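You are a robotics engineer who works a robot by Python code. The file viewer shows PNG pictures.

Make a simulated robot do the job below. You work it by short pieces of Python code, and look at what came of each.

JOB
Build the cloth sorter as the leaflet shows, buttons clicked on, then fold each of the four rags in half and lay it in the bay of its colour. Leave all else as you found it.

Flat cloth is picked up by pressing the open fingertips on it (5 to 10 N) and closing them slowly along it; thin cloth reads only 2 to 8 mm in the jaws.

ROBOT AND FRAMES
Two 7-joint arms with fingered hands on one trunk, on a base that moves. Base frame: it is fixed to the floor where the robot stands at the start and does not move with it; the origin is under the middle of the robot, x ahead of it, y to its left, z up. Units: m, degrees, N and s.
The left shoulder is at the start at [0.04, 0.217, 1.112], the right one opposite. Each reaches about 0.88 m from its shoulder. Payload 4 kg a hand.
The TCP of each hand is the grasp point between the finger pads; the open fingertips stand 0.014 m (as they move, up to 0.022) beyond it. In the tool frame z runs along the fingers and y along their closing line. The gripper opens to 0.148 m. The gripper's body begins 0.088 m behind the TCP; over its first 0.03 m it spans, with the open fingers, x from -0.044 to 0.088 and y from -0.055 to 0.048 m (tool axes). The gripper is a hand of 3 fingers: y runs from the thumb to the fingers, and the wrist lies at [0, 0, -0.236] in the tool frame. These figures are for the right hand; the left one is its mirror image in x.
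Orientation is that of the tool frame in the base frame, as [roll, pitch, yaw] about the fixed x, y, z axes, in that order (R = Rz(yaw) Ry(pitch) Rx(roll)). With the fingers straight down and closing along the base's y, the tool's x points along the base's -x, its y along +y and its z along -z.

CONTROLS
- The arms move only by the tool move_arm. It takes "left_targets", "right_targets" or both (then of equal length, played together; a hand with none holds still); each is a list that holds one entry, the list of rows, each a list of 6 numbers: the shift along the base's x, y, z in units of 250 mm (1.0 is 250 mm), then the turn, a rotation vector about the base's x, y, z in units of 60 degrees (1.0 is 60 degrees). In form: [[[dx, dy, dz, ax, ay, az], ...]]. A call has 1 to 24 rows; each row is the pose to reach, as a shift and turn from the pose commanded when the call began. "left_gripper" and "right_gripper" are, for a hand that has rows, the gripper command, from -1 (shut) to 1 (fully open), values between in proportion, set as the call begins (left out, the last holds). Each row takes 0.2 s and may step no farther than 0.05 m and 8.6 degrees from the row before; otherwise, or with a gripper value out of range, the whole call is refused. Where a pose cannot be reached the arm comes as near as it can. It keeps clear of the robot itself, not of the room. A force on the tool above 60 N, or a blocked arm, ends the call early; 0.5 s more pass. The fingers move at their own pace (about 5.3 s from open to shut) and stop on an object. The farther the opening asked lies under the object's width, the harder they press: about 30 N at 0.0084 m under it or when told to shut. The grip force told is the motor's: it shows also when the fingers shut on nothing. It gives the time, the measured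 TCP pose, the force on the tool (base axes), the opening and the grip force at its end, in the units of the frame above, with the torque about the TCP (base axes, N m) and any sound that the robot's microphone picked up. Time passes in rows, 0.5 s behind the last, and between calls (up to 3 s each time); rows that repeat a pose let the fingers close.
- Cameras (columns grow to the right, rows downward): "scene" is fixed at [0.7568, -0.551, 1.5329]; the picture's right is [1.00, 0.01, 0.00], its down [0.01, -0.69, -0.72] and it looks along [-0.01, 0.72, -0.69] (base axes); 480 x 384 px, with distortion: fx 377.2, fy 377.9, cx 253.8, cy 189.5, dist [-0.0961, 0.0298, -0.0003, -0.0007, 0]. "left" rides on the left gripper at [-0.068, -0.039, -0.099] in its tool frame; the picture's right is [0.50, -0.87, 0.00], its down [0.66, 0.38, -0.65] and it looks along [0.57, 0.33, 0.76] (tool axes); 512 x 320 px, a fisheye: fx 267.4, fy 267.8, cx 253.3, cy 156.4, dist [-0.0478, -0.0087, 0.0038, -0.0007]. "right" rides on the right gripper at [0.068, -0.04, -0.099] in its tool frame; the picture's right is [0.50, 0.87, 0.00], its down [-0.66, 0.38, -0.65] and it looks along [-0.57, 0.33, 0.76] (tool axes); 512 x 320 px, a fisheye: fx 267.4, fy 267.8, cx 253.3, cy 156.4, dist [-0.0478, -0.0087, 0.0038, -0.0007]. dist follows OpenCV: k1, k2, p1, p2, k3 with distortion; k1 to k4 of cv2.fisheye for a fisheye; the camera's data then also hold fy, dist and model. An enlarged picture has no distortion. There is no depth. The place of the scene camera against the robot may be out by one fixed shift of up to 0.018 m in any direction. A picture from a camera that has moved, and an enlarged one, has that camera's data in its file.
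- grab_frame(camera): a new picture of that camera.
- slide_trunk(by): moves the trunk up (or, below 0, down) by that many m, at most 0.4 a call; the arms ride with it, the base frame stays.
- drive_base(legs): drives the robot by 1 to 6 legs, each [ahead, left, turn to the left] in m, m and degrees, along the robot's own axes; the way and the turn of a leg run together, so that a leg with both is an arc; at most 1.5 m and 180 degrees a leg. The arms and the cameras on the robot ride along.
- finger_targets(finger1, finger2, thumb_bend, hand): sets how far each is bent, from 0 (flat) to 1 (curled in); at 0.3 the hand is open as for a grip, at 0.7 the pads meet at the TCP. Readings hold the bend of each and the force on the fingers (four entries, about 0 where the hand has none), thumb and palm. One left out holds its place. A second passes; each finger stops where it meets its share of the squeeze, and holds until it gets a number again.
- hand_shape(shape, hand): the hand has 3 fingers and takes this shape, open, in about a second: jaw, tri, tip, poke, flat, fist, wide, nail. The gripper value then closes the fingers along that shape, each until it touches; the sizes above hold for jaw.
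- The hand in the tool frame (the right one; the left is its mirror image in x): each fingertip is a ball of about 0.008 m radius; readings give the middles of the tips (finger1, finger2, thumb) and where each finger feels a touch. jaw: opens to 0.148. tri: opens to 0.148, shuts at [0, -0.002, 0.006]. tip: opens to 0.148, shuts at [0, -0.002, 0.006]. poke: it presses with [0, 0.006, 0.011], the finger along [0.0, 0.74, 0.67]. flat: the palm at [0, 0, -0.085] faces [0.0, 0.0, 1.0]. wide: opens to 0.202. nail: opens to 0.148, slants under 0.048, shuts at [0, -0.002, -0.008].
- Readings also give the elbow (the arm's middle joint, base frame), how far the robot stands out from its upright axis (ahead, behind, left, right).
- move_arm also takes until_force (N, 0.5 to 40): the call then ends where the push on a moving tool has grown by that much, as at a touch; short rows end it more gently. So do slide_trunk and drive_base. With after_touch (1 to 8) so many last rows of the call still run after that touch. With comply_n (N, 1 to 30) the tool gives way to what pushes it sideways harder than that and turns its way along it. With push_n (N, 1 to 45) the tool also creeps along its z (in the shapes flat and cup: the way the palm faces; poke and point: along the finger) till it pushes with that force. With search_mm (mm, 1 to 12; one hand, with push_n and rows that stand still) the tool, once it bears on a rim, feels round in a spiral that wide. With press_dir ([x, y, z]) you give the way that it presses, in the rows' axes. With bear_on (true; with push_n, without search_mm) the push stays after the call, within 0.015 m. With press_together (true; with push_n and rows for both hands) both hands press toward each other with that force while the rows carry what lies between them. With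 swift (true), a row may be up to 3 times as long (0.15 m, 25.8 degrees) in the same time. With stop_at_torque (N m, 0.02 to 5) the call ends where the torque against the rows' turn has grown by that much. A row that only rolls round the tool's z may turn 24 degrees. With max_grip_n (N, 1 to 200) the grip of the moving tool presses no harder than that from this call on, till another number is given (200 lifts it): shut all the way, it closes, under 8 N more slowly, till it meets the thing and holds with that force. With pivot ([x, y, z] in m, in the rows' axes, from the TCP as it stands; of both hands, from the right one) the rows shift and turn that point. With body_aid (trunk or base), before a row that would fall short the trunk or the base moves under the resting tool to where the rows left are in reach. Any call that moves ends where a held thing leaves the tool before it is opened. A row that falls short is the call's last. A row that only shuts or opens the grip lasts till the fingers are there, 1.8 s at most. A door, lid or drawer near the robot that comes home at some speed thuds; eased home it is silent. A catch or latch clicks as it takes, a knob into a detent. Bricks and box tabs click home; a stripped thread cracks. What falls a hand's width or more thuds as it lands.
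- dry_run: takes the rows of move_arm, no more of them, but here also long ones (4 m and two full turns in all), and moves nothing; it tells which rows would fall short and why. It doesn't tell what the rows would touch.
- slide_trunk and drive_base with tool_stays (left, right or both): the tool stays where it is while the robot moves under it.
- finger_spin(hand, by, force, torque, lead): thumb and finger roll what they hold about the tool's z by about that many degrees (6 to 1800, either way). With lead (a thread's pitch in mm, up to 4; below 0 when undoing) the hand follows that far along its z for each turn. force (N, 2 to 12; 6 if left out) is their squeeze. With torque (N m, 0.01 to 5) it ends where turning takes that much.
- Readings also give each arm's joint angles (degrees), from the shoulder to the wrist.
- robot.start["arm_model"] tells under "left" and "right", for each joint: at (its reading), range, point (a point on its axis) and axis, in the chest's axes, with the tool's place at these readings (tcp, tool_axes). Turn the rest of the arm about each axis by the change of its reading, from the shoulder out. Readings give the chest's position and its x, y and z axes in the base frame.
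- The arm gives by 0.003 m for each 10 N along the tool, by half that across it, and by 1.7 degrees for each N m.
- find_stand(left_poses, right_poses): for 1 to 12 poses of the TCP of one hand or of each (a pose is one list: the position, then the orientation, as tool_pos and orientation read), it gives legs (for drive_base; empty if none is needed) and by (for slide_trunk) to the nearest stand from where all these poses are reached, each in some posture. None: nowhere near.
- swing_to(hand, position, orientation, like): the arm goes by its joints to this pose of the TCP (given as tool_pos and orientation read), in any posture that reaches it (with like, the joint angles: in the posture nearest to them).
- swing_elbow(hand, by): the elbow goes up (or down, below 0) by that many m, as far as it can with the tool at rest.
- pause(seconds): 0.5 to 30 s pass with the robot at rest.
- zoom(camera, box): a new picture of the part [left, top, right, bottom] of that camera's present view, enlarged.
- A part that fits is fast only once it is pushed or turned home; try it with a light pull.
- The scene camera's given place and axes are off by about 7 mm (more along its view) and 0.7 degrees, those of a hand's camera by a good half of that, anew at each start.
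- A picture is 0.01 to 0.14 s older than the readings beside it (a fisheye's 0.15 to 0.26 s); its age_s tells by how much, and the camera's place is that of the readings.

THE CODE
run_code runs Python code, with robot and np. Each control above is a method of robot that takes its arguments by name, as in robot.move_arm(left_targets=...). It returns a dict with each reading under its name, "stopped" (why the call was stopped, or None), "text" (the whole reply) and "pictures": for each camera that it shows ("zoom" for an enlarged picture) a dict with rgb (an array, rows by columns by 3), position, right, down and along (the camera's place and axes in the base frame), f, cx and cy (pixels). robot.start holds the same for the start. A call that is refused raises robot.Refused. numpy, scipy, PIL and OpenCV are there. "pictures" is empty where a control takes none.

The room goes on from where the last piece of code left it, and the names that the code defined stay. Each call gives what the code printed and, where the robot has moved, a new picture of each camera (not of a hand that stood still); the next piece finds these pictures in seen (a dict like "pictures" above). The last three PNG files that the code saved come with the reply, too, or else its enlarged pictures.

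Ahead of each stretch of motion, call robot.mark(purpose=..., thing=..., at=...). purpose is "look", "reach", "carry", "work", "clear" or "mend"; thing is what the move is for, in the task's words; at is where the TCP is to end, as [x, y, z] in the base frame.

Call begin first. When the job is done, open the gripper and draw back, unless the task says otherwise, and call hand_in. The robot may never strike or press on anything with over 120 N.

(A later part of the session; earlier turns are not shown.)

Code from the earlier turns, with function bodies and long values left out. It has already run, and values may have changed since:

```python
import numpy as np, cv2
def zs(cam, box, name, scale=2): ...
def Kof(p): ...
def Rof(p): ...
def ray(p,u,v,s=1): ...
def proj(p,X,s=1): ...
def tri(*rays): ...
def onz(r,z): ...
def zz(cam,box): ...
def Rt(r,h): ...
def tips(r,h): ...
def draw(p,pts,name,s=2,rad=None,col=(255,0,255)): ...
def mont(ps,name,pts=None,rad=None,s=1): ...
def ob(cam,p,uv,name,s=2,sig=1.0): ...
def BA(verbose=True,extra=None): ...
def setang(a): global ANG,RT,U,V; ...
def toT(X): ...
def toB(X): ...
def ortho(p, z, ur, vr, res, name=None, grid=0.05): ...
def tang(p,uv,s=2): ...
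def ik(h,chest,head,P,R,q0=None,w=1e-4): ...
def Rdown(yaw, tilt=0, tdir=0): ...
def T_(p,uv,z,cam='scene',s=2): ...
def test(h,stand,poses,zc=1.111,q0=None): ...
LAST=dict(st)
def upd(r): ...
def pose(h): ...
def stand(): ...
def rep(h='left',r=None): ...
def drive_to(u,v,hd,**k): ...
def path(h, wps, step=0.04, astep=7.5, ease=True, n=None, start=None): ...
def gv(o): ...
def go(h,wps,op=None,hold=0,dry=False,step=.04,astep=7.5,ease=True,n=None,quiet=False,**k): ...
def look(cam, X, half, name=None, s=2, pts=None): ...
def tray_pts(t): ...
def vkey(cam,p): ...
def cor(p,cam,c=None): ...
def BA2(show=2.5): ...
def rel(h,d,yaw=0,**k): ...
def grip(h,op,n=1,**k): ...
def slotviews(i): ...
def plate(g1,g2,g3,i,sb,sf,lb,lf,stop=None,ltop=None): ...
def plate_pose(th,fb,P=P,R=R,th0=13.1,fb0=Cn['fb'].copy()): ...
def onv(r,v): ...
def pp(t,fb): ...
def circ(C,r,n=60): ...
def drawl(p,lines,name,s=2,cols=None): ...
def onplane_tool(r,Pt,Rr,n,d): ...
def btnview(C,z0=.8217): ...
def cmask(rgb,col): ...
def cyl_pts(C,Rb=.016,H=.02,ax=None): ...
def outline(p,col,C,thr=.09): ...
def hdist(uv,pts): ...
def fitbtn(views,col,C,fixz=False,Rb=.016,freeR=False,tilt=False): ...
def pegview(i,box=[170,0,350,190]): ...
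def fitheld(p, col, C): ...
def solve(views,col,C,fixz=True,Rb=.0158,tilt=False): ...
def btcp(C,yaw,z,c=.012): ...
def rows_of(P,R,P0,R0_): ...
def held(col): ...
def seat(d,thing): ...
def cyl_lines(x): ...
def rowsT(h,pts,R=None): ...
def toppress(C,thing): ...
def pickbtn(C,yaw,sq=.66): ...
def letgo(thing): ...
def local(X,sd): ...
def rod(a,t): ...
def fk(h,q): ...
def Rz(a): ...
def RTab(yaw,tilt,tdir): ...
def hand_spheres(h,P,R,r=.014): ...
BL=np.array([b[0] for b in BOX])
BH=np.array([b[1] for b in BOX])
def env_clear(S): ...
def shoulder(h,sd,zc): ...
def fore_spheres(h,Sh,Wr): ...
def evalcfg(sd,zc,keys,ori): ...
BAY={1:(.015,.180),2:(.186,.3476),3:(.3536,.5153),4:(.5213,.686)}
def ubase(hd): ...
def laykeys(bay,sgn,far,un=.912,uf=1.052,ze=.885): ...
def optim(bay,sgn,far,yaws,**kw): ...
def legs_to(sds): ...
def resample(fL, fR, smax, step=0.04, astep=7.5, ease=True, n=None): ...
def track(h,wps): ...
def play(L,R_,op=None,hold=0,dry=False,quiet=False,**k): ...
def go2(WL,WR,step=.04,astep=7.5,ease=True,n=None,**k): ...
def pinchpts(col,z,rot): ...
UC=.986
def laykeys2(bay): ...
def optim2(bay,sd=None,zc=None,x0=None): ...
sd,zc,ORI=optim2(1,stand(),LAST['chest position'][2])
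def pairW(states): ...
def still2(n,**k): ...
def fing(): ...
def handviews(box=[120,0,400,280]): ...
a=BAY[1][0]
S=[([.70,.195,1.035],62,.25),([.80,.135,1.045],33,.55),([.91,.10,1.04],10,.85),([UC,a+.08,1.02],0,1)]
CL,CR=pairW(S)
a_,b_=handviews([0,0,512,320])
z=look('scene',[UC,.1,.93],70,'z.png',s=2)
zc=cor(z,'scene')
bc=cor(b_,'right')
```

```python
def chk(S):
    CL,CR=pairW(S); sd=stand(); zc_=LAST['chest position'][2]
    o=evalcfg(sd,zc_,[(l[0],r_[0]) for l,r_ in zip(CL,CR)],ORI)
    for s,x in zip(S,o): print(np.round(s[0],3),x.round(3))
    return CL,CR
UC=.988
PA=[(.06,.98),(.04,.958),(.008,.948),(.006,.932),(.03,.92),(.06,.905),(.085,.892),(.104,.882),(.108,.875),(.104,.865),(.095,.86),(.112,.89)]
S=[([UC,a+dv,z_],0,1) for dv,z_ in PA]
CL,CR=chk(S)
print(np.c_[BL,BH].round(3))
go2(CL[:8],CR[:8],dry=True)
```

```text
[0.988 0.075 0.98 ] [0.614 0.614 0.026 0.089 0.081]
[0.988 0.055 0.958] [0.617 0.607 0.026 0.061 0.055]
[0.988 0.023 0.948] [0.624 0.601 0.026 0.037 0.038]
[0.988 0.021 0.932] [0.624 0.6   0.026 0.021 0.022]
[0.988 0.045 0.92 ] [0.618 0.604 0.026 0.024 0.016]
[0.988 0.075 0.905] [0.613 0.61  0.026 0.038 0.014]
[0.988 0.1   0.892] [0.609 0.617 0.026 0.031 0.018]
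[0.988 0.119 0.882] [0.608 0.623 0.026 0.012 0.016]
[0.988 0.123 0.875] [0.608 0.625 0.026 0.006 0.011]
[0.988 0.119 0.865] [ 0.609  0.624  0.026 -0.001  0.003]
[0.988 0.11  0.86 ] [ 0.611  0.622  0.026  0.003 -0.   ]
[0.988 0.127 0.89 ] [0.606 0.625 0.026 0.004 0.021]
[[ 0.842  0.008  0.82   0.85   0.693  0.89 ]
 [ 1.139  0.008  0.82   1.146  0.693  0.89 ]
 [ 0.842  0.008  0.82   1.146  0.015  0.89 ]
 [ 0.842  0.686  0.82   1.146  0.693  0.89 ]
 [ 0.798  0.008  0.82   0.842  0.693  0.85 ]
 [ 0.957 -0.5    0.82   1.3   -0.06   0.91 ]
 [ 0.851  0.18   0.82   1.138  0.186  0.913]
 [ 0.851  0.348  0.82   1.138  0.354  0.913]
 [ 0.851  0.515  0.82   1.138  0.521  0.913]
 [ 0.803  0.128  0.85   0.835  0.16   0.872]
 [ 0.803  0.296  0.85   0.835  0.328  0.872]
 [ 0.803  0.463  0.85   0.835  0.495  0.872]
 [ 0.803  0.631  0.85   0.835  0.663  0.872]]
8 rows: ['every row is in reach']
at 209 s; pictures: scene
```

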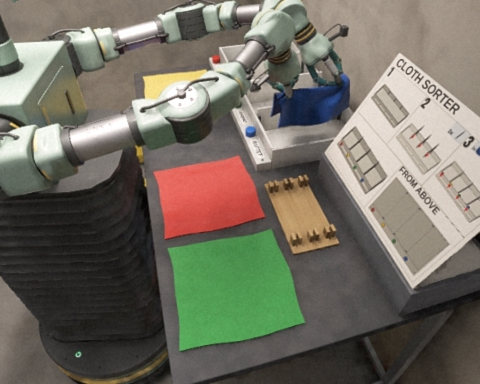

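```python
SP=.147
S=[([UC,a+dv,z_],0,1) for dv,z_ in [(.058,.978),(.038,.957),(.008,.948)]]
CL,CR=pairW(S)
robot.mark(purpose='carry',thing='blue rag',at=[float(x) for x in toB(CR[-1][0])])
r=go2(CL,CR,step=.02,hold=1)
a_,b_=handviews([0,0,512,320])
z=look('scene',[UC,.08,.89],60,'z.png',s=2)
```

```text
t 210.6 stop None | left T [1.0614 0.0229 0.9481] yaw 85.45 z [ 0.5522 -0.3063 -0.7754] F [-2.   0.5  0. ] M [-0.04 -0.11  0.01] open 0.0139 grip 24.6 q [  88.   16.  -79.   47. -127.   68.  -63.]
t 210.6 stop None | right T [0.9138 0.0232 0.9482] yaw 85.98 z [ 0.3448  0.3792 -0.8587] F [ 0.9  0.  -0.3] M [-0.02 -0.03  0.  ] open 0.0146 grip 25.4 q [  86.    2.  -71.   59. -126.   86.  115.]
at 211 s; pictures: scene, right, left, hv.png, z.png
```

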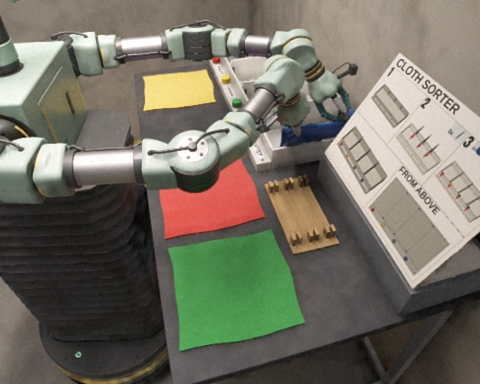

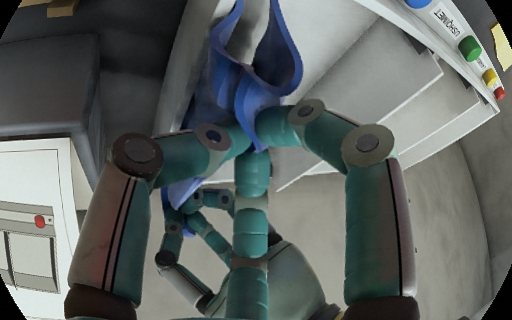

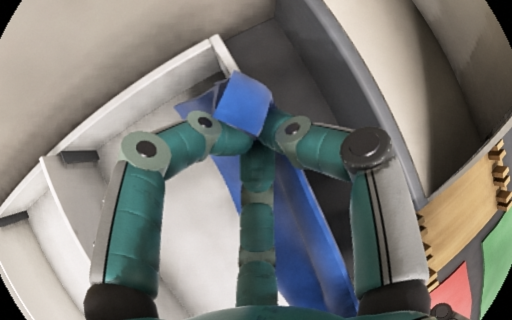

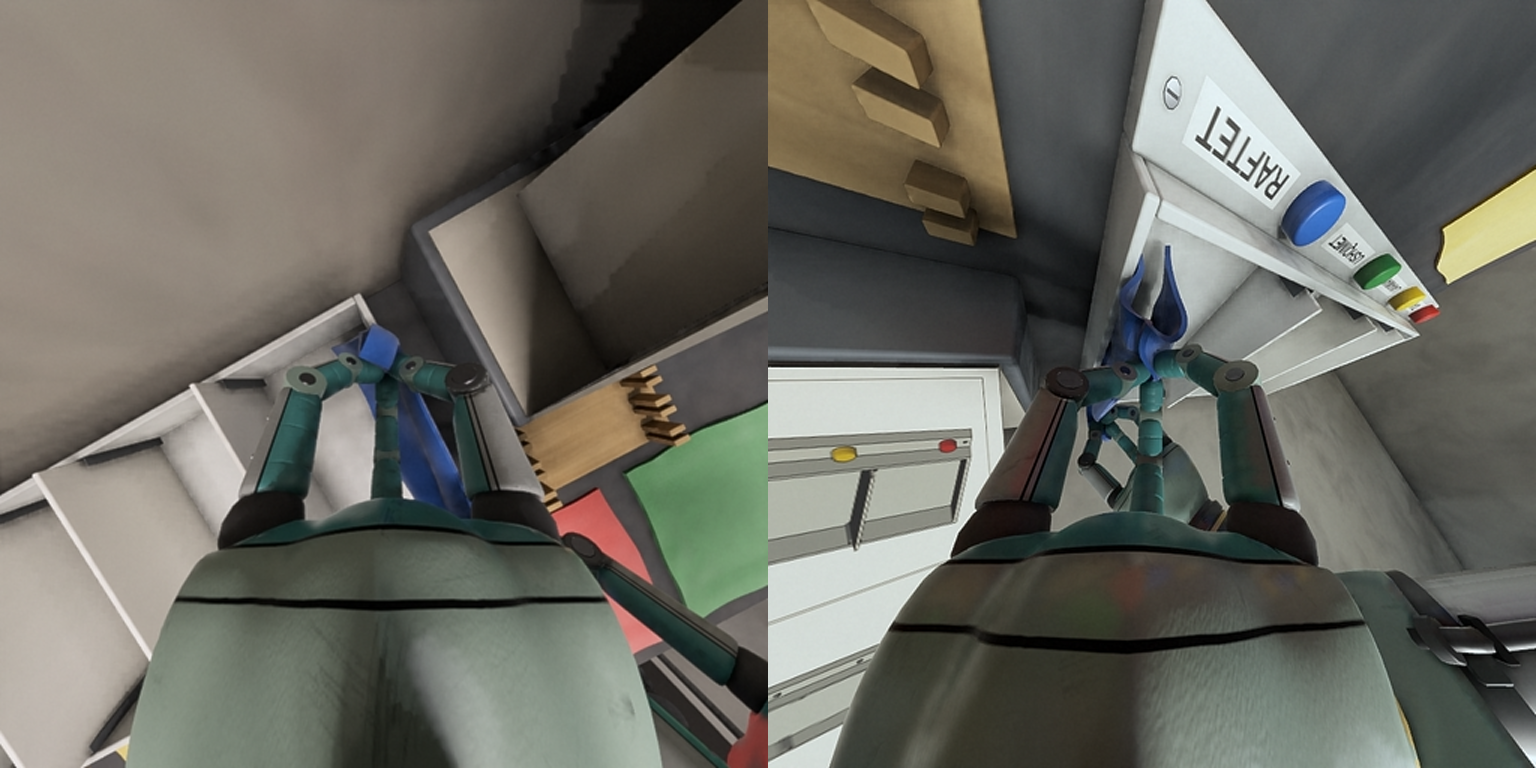

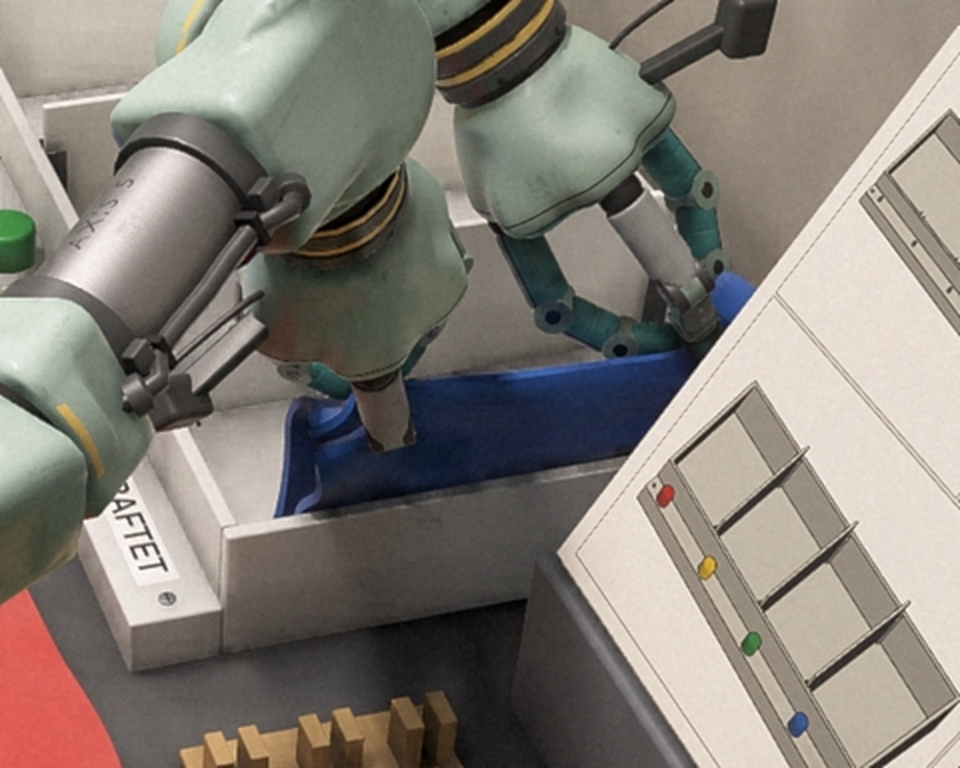

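```python
S=[([UC,a+dv,z_],0,1) for dv,z_ in [(.007,.931),(.03,.919),(.06,.905),(.085,.892),(.104,.882)]]
CL,CR=pairW(S)
robot.mark(purpose='work',thing='blue rag: lay it folded in its bay',at=[float(x) for x in toB(CR[-1][0])])
r=go2(CL,CR,step=.015,hold=1)
a_,b_=handviews([0,0,512,320])
z=look('scene',[UC,.09,.86],55,'z.png',s=2)
```

```text
t 213.8 stop None | left T [1.0615 0.119  0.8817] yaw 85.39 z [ 0.5521 -0.308  -0.7748] F [-2.  -1.  -0.1] M [ 0.13 -0.16  0.17] open 0.0139 grip 25.0 q [  81.   29.  -77.   56. -125.   62.  -65.]
t 213.8 stop None | right T [0.9148 0.1184 0.8818] yaw 86.36 z [ 0.3384  0.3812 -0.8603] F [ 1.3 -0.6 -0.4] M [0.08 0.03 0.08] open 0.0146 grip 25.2 q [  81.  -11.  -73.   46. -129.   78.  118.]
at 214 s; pictures: scene, right, left, hv.png, z.png
```

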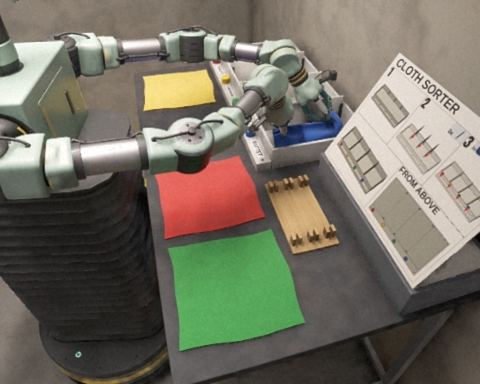

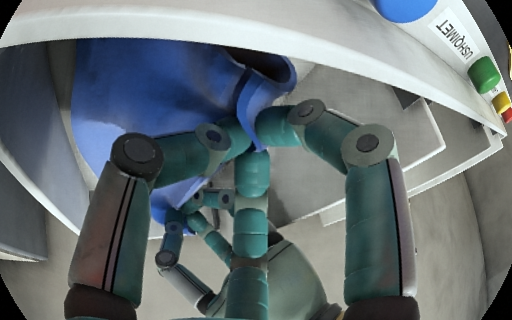

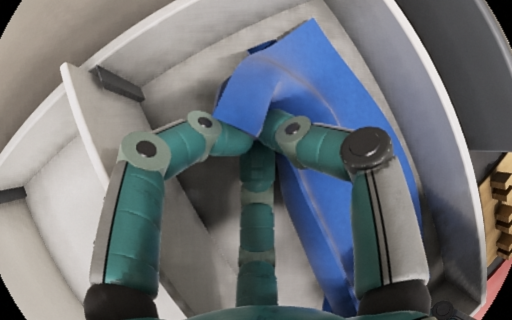

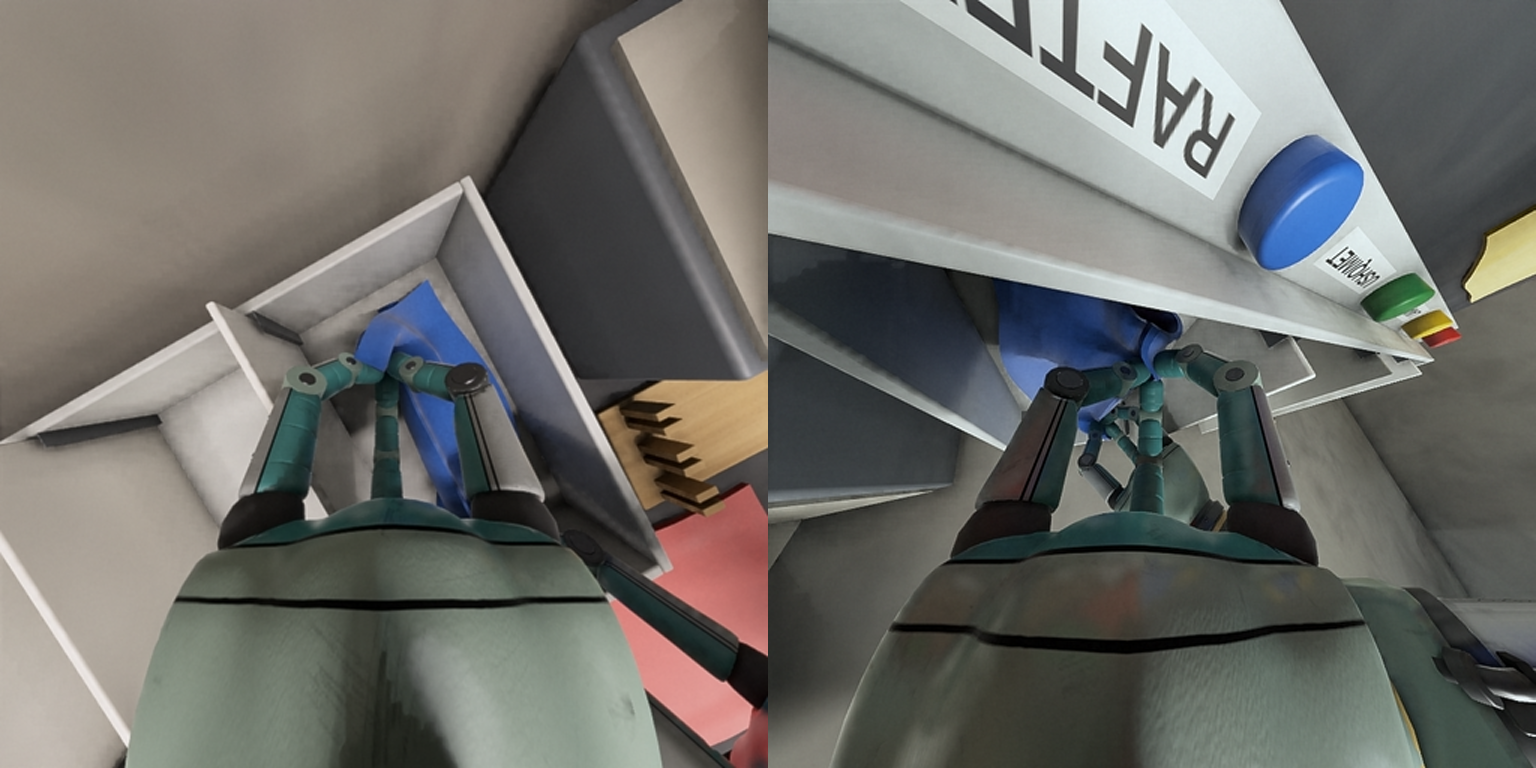

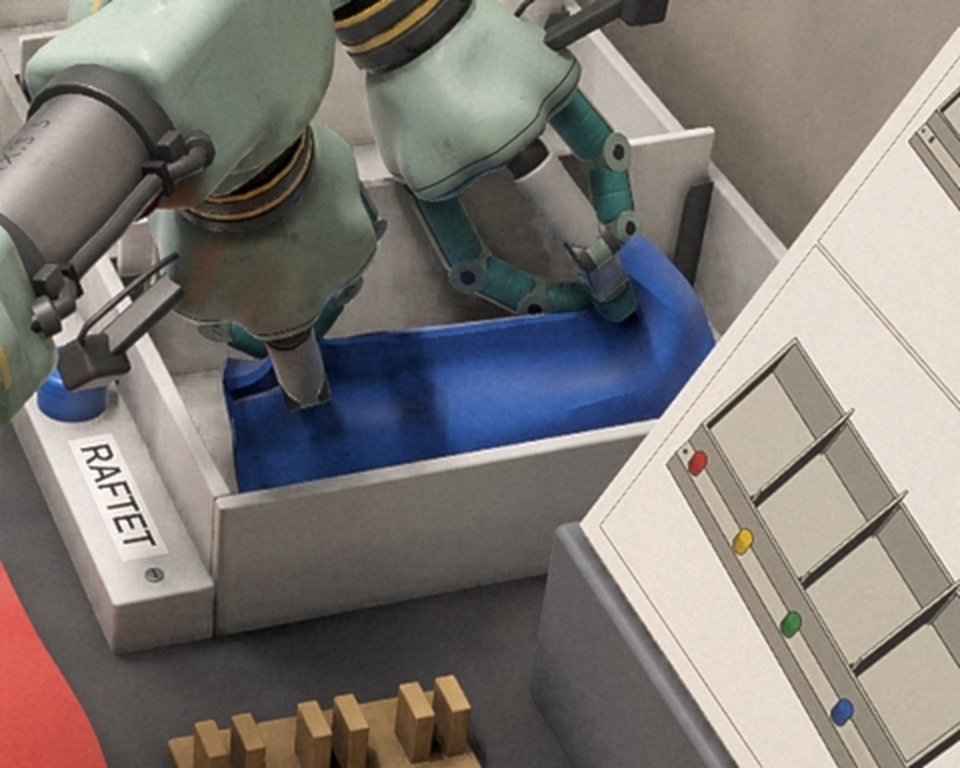

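```python
zl=zz('left',[190,0,430,240]); draw(cor(zl,'left'),[],'a.png',s=2)
im=ortho(cor(a_,'left'),.829,(.84,1.16),(-.01,.21),.0004,'o.png')
```

```text
at 214 s; pictures: a.png, o.png
```

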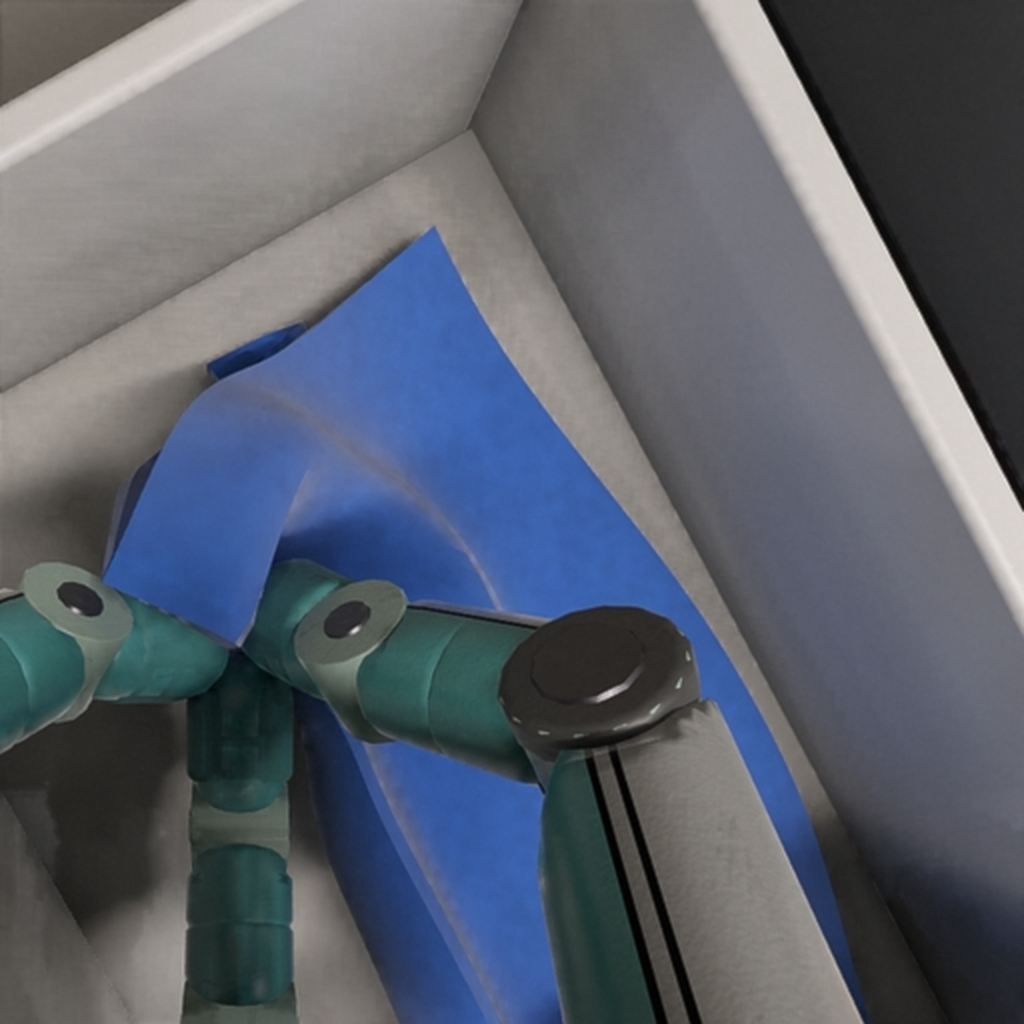

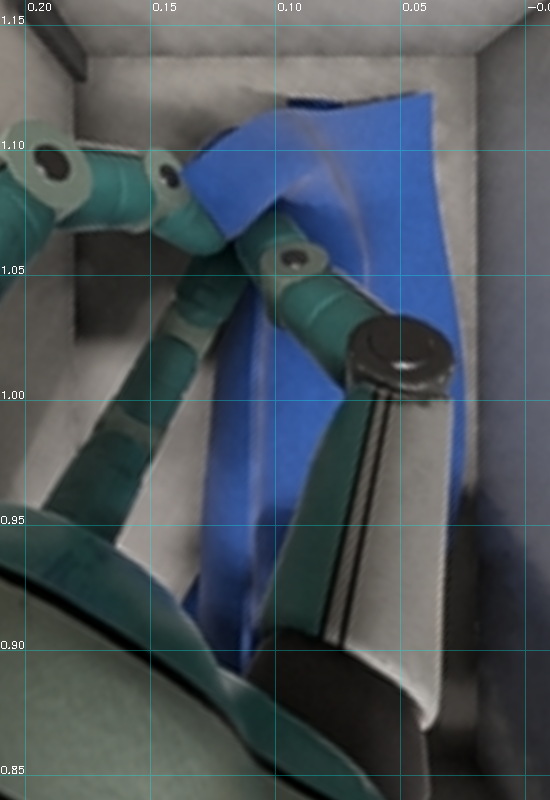

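```python
p=cor(seen['left'],'left'); T=toT(pose('left')[0])
for px in ((186,106),(175,105),(217,88)):
    o,d=ray(p,*px); o=toT(o)-T; d=toT(d)
    print(px,'cam',o.round(3),[(o+d*(dz-o[2])/d[2]).round(3) for dz in (-.07,-.085,-.10)])
zc2=cor(zl,'left')
for px in ((208,368),(300,324),(435,228),(105,582),(237,648)):
    print(px,[toT(onz(ray(zc2,*px,s=2),zz_)).round(3) for zz_ in (.828,.84,.86,.91)])
zr=zz('right',[100,0,330,200]); draw(cor(zr,'right'),[],'a.png',s=2)
z=look('scene',[.90,.10,.85],25,'z.png',s=2)
```

```text
(186, 106) cam [-0.004  0.004  0.127] [array([ 0.049,  0.033, -0.07 ]), array([ 0.053,  0.035, -0.085]), array([ 0.057,  0.037, -0.1  ])]
(175, 105) cam [-0.004  0.004  0.127] [array([ 0.054,  0.04 , -0.07 ]), array([ 0.059,  0.043, -0.085]), array([ 0.063,  0.046, -0.1  ])]
(217, 88) cam [-0.004  0.004  0.127] [array([ 0.049,  0.006, -0.07 ]), array([ 0.053,  0.006, -0.085]), array([ 0.057,  0.006, -0.1  ])]
(208, 368) [array([1.12 , 0.093, 0.828]), array([1.116, 0.095, 0.84 ]), array([1.109, 0.098, 0.86 ]), array([1.092, 0.107, 0.91 ])]
(300, 324) [array([1.119, 0.07 , 0.828]), array([1.115, 0.074, 0.84 ]), array([1.108, 0.08 , 0.86 ]), array([1.091, 0.094, 0.91 ])]
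(435, 228) [array([1.123, 0.034, 0.828]), array([1.118, 0.04 , 0.84 ]), array([1.111, 0.05 , 0.86 ]), array([1.093, 0.074, 0.91 ])]
(105, 582) [array([1.09 , 0.136, 0.828]), array([1.088, 0.135, 0.84 ]), array([1.084, 0.134, 0.86 ]), array([1.075, 0.13 , 0.91 ])]
(237, 648) [array([1.062, 0.117, 0.828]), array([1.062, 0.118, 0.84 ]), array([1.062, 0.118, 0.86 ]), array([1.06, 0.12, 0.91])]
at 214 s; pictures: a.png, z.png
```

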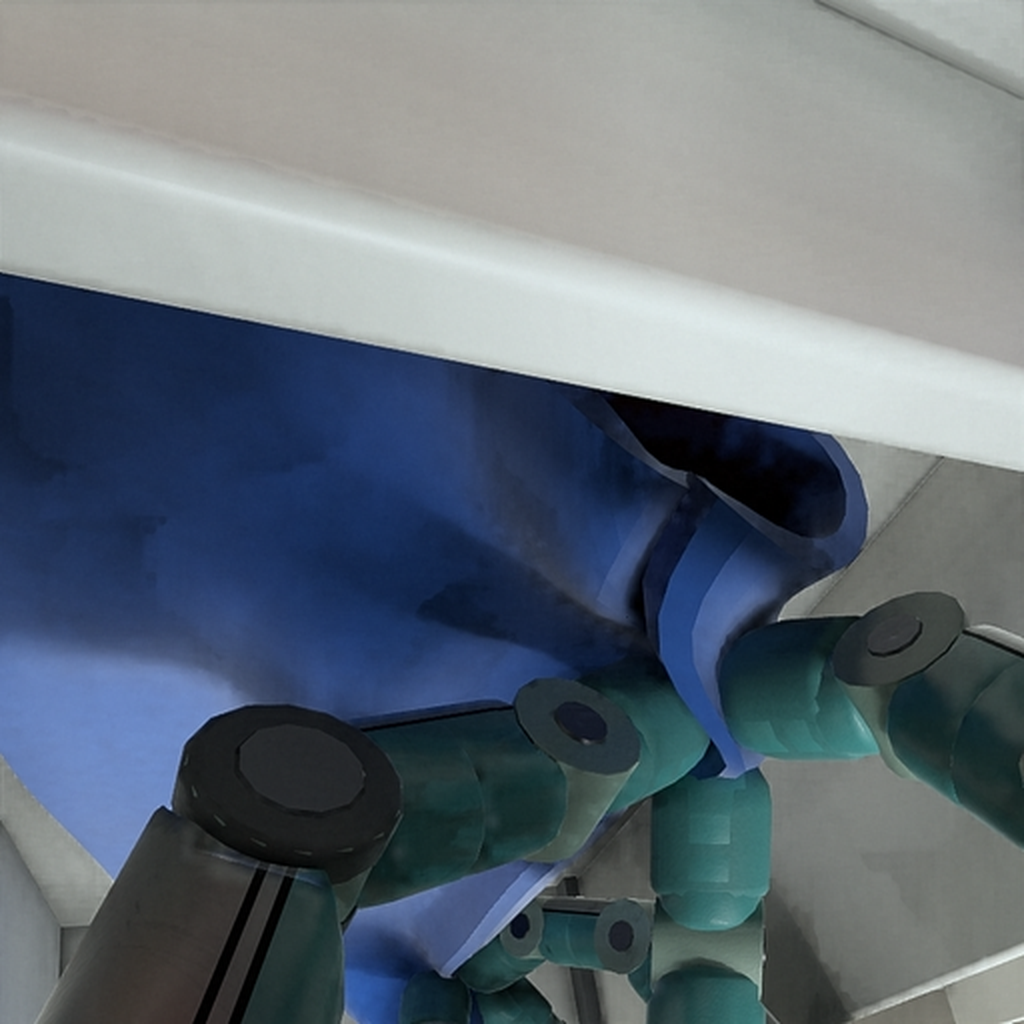

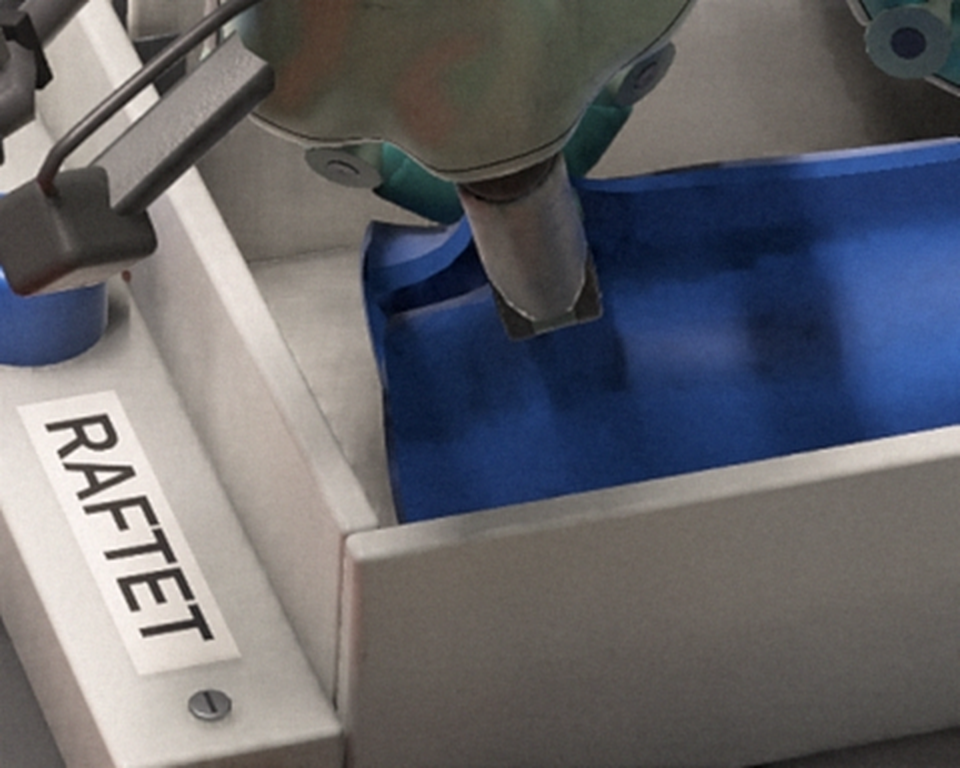

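```python
def two(states):
    # state: (vL,zL,dyawL, vR,zR,dyawR[,uc])
    WL=[];WR=[]
    for s in states:
        vL,zL,yL,vR,zR,yR=s[:6]; uc=s[6] if len(s)>6 else UC
        du=np.sqrt(SP**2-(vL-vR)**2-(zL-zR)**2)/2
        y,t,d=ORI['left']; WL.append((np.array([uc+du,vL,zL]),Rdown(y+yL,t,d)))
        y,t,d=ORI['right']; WR.append((np.array([uc-du,vR,zR]),Rdown(y+yR,t,d)))
    return WL,WR
def chk2(states):
    WL,WR=two(states); sd=stand(); zc_=LAST['chest position'][2]
    for s,l,r_ in zip(states,WL,WR):
        ori={'left':(ORI['left'][0]+s[2],)+tuple(ORI['left'][1:]),'right':(ORI['right'][0]+s[5],)+tuple(ORI['right'][1:])}
        print(np.round(s,3),evalcfg(sd,zc_,[(l[0],r_[0])],ori)[0].round(3))
    return WL,WR
S=[(a+.075,.91,-10,a+.075,.90,0),(a+.04,.928,-25,a+.04,.917,0,.986),(a+.014,.926,-35,a+.02,.926,0,.984),(a+.016,.912,-35,a+.022,.923,0,.984),(a+.028,.90,-35,a+.035,.918,0,.984),(a+.06,.892,-28,a+.06,.905,0,.985),(a+.085,.887,-15,a+.085,.892,0,.986),(a+.104,.882,0,a+.104,.882,0)]
WL,WR=chk2(S); go2(WL,WR,dry=True)
```

```text
[  0.09   0.91 -10.     0.09   0.9    0.  ] [0.609 0.615 0.031 0.038 0.017]
[  0.055   0.928 -25.      0.055   0.917   0.      0.986] [0.613 0.605 0.024 0.034 0.015]
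[  0.029   0.926 -35.      0.035   0.926   0.      0.984] [0.617 0.599 0.013 0.022 0.018]
[  0.031   0.912 -35.      0.037   0.923   0.      0.984] [0.617 0.599 0.008 0.008 0.016]
[  0.043   0.9   -35.      0.05    0.918   0.      0.984] [0.614 0.602 0.005 0.006 0.014]
[  0.075   0.892 -28.      0.075   0.905   0.      0.985] [0.609 0.609 0.011 0.028 0.014]
[  0.1     0.887 -15.      0.1     0.892   0.      0.986] [0.607 0.616 0.02  0.021 0.018]
[0.119 0.882 0.    0.119 0.882 0.   ] [0.607 0.624 0.025 0.012 0.017]
12 rows: ['every row is in reach']
at 214 s; pictures: scene
```

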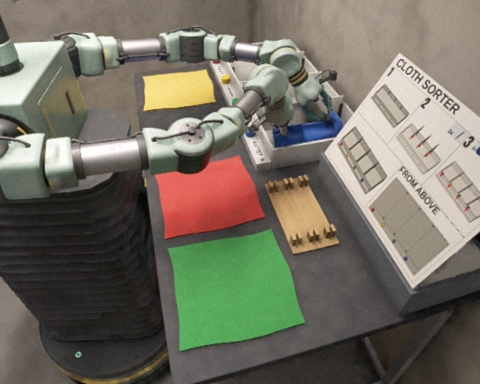

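```python
def closest(s):
    WL,WR=two([s]); sd=stand(); zc_=LAST['chest position'][2]; SS={}
    for h,(P,R),dy in (('left',WL[0],s[2]),('right',WR[0],s[5])):
        y,t,d=ORI[h]; sp=hand_spheres(h,P,RTab(y+dy,t,d)); f,_=fore_spheres(h,shoulder(h,sd,zc_),sp[-1,:3]); SS[h]=np.r_[sp,f]
    D=np.linalg.norm(SS['left'][:,None,:3]-SS['right'][None,:,:3],axis=2)-SS['left'][:,None,3]-SS['right'][None,:,3]
    i,j=np.unravel_index(D.argmin(),D.shape); print(np.round(s,3),i,j,D.min().round(3),SS['left'][i].round(3),SS['right'][j].round(3),env_clear(SS['left']).round(3),env_clear(SS['right']).round(3))
for yL in (-25,-35):
    for yR in (0,-15,15):
        closest((a+.022,.905,yL,a+.026,.921,yR,.984))
```

```text
[  0.037   0.905 -25.      0.041   0.921   0.      0.984] 20 11 0.01 [0.984 0.044 0.992 0.025] [0.938 0.038 0.98  0.012] 0.004 0.016
[  0.037   0.905 -25.      0.041   0.921 -15.      0.984] 20 11 0.011 [0.984 0.044 0.992 0.025] [0.941 0.027 0.977 0.012] 0.004 0.015
[  0.037   0.905 -25.      0.041   0.921  15.      0.984] 23 11 0.013 [0.98  0.08  1.013 0.04 ] [0.931 0.049 0.982 0.012] 0.004 0.017
[  0.037   0.905 -35.      0.041   0.921   0.      0.984] 20 11 0.007 [0.98  0.046 0.989 0.025] [0.938 0.038 0.98  0.012] 0.004 0.016
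[  0.037   0.905 -35.      0.041   0.921 -15.      0.984] 20 11 0.007 [0.98  0.046 0.989 0.025] [0.941 0.027 0.977 0.012] 0.004 0.015
[  0.037   0.905 -35.      0.041   0.921  15.      0.984] 20 11 0.012 [0.98  0.046 0.989 0.025] [0.931 0.049 0.982 0.012] 0.004 0.017
at 214 s; pictures: none, as the robot has not moved
```

```python
S=[(a+.085,.908,-8,a+.085,.90,3),(a+.05,.928,-22,a+.05,.917,9,.986),(a+.014,.924,-32,a+.02,.926,13,.984)]
WL,WR=chk2(S)
robot.mark(purpose='mend',thing='blue rag: free its curled lower corner',at=[float(x) for x in toB(WL[-1][0])])
r=go2(WL,WR,step=.02,hold=1)
a_,b_=handviews([0,0,512,320])
zl=zz('left',[130,0,370,240]); draw(cor(zl,'left'),[],'a.png',s=2)
```

```text
[ 0.1    0.908 -8.     0.1    0.9    3.   ] [0.607 0.618 0.029 0.03  0.024]
[  0.065   0.928 -22.      0.065   0.917   9.      0.986] [0.611 0.607 0.027 0.04  0.021]
[  0.029   0.924 -32.      0.035   0.926  13.      0.984] [0.617 0.599 0.017 0.02  0.019]
t 216.7 stop None | left T [1.0576 0.0291 0.9242] yaw 59.63 z [ 0.5507 -0.3105 -0.7748] F [-1.8  0.2  0. ] M [-0.01 -0.08  0.05] open 0.0137 grip 25.0 q [  88.   18.  -84.   50. -123.   64.  -91.]
t 216.7 stop None | right T [0.9101 0.0352 0.9266] yaw 99.30 z [ 0.3376  0.3794 -0.8615] F [ 1.3 -0.1 -0.9] M [0.04 0.01 0.01] open 0.0146 grip 24.5 q [  85.    2.  -74.   59. -124.   83.  104.]
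at 217 s; pictures: scene, right, left, hv.png, a.png
```

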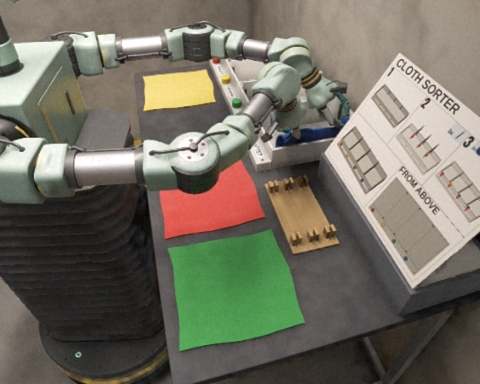

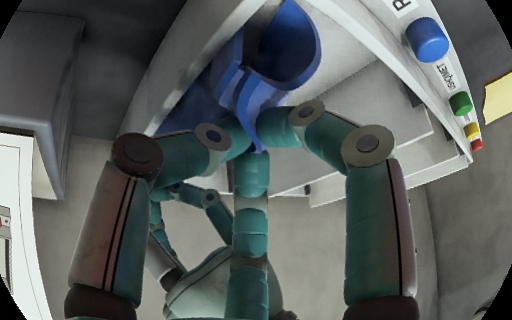

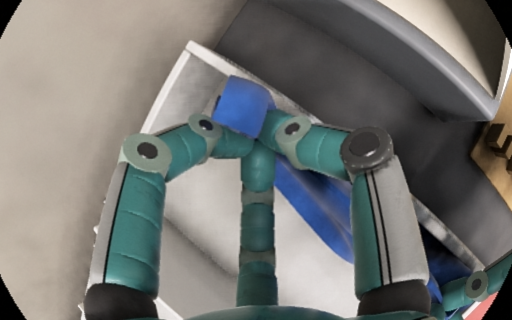

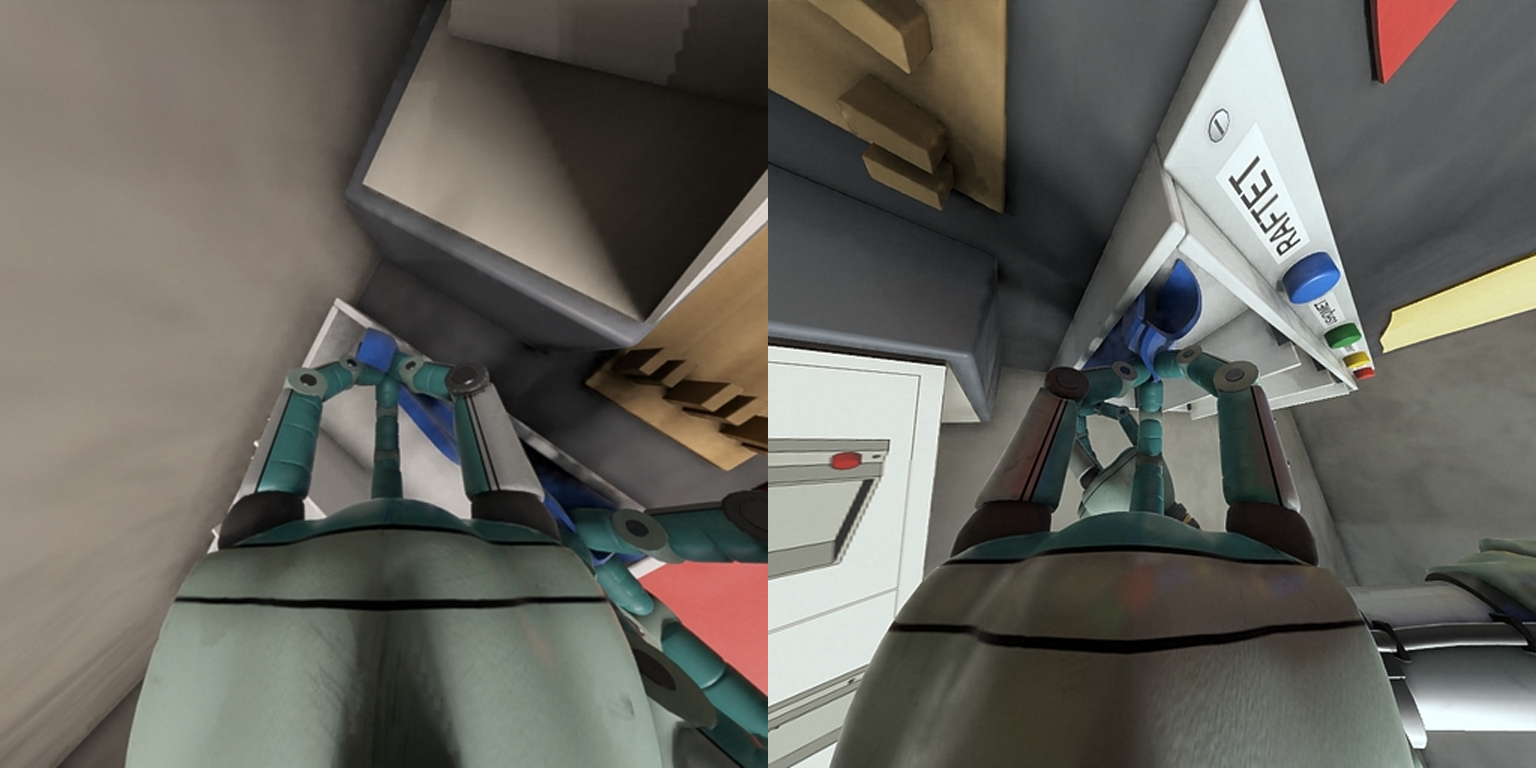

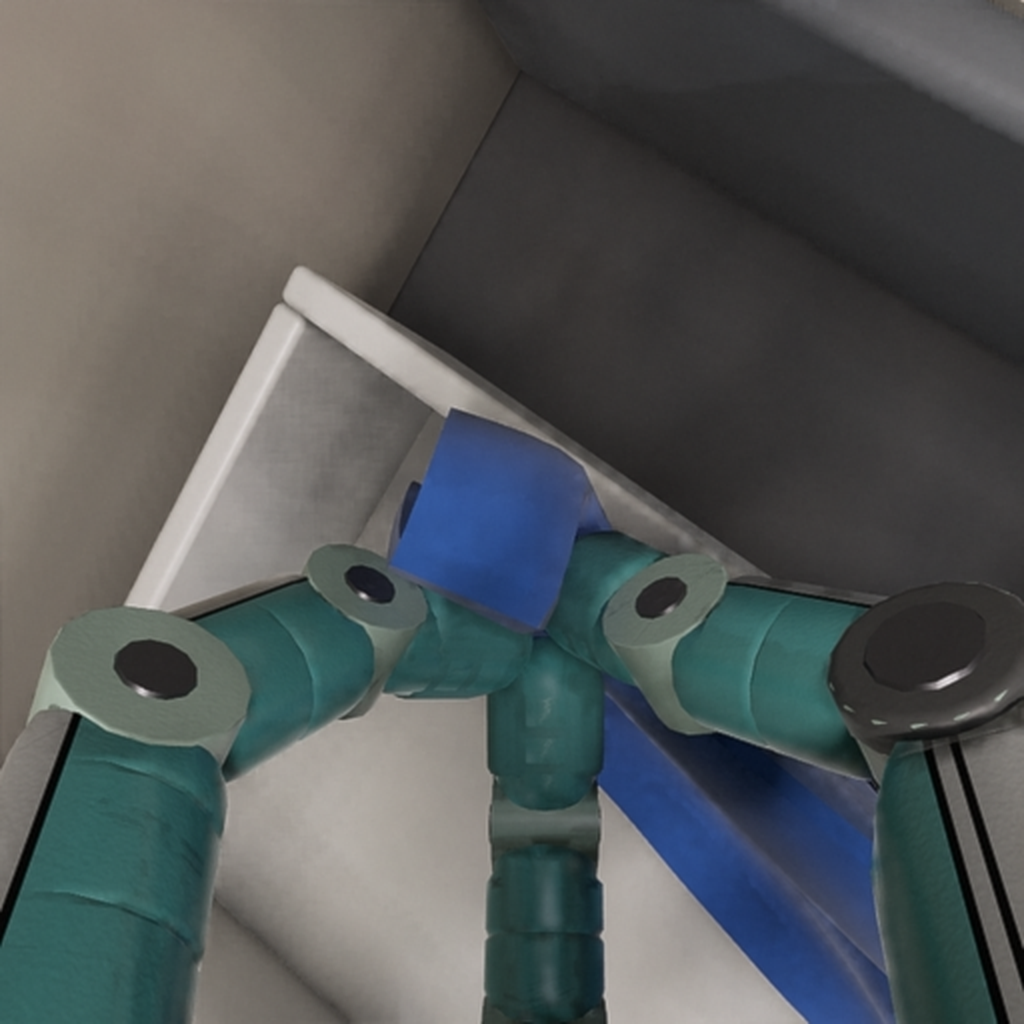

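```python
S=[(a+.016,.911,-32,a+.022,.924,13,.984),(a+.031,.900,-32,a+.036,.916,13,.984),(a+.06,.892,-26,a+.06,.903,10,.985),(a+.085,.887,-13,a+.085,.891,5,.986),(a+.104,.882,0,a+.104,.882,0)]
WL,WR=chk2(S)
robot.mark(purpose='work',thing='blue rag: lay it folded in its bay',at=[float(x) for x in toB(WL[-1][0])])
r=go2(WL,WR,step=.013,hold=1)
a_,b_=handviews([0,0,512,320])
zl=zz('left',[190,0,430,240]); draw(cor(zl,'left'),[],'a.png',s=2)
```

```text
[  0.031   0.911 -32.      0.037   0.924  13.      0.984] [0.617 0.6   0.013 0.007 0.017]
[  0.046   0.9   -32.      0.051   0.916  13.      0.984] [0.614 0.602 0.012 0.009 0.015]
[  0.075   0.892 -26.      0.075   0.903  10.      0.985] [0.609 0.608 0.015 0.028 0.014]
[  0.1     0.887 -13.      0.1     0.891   5.      0.986] [0.607 0.616 0.023 0.023 0.018]
[0.119 0.882 0.    0.119 0.882 0.   ] [0.607 0.624 0.025 0.012 0.017]
t 220.1 stop None | left T [1.0612 0.1193 0.882 ] yaw 85.35 z [ 0.5517 -0.3073 -0.7754] F [-1.7 -0.8 -0.2] M [ 0.12 -0.17  0.13] open 0.0137 grip 25.3 q [  80.   29.  -76.   56. -126.   63.  -66.]
t 220.1 stop None | right T [0.9152 0.1187 0.8814] yaw 86.25 z [ 0.3427  0.3794 -0.8594] F [ 0.7 -0.5 -0.3] M [ 0.07 -0.01  0.07] open 0.0146 grip 25.2 q [  81.  -11.  -74.   46. -129.   78.  119.]
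at 221 s; pictures: scene, right, left, hv.png, a.png
```

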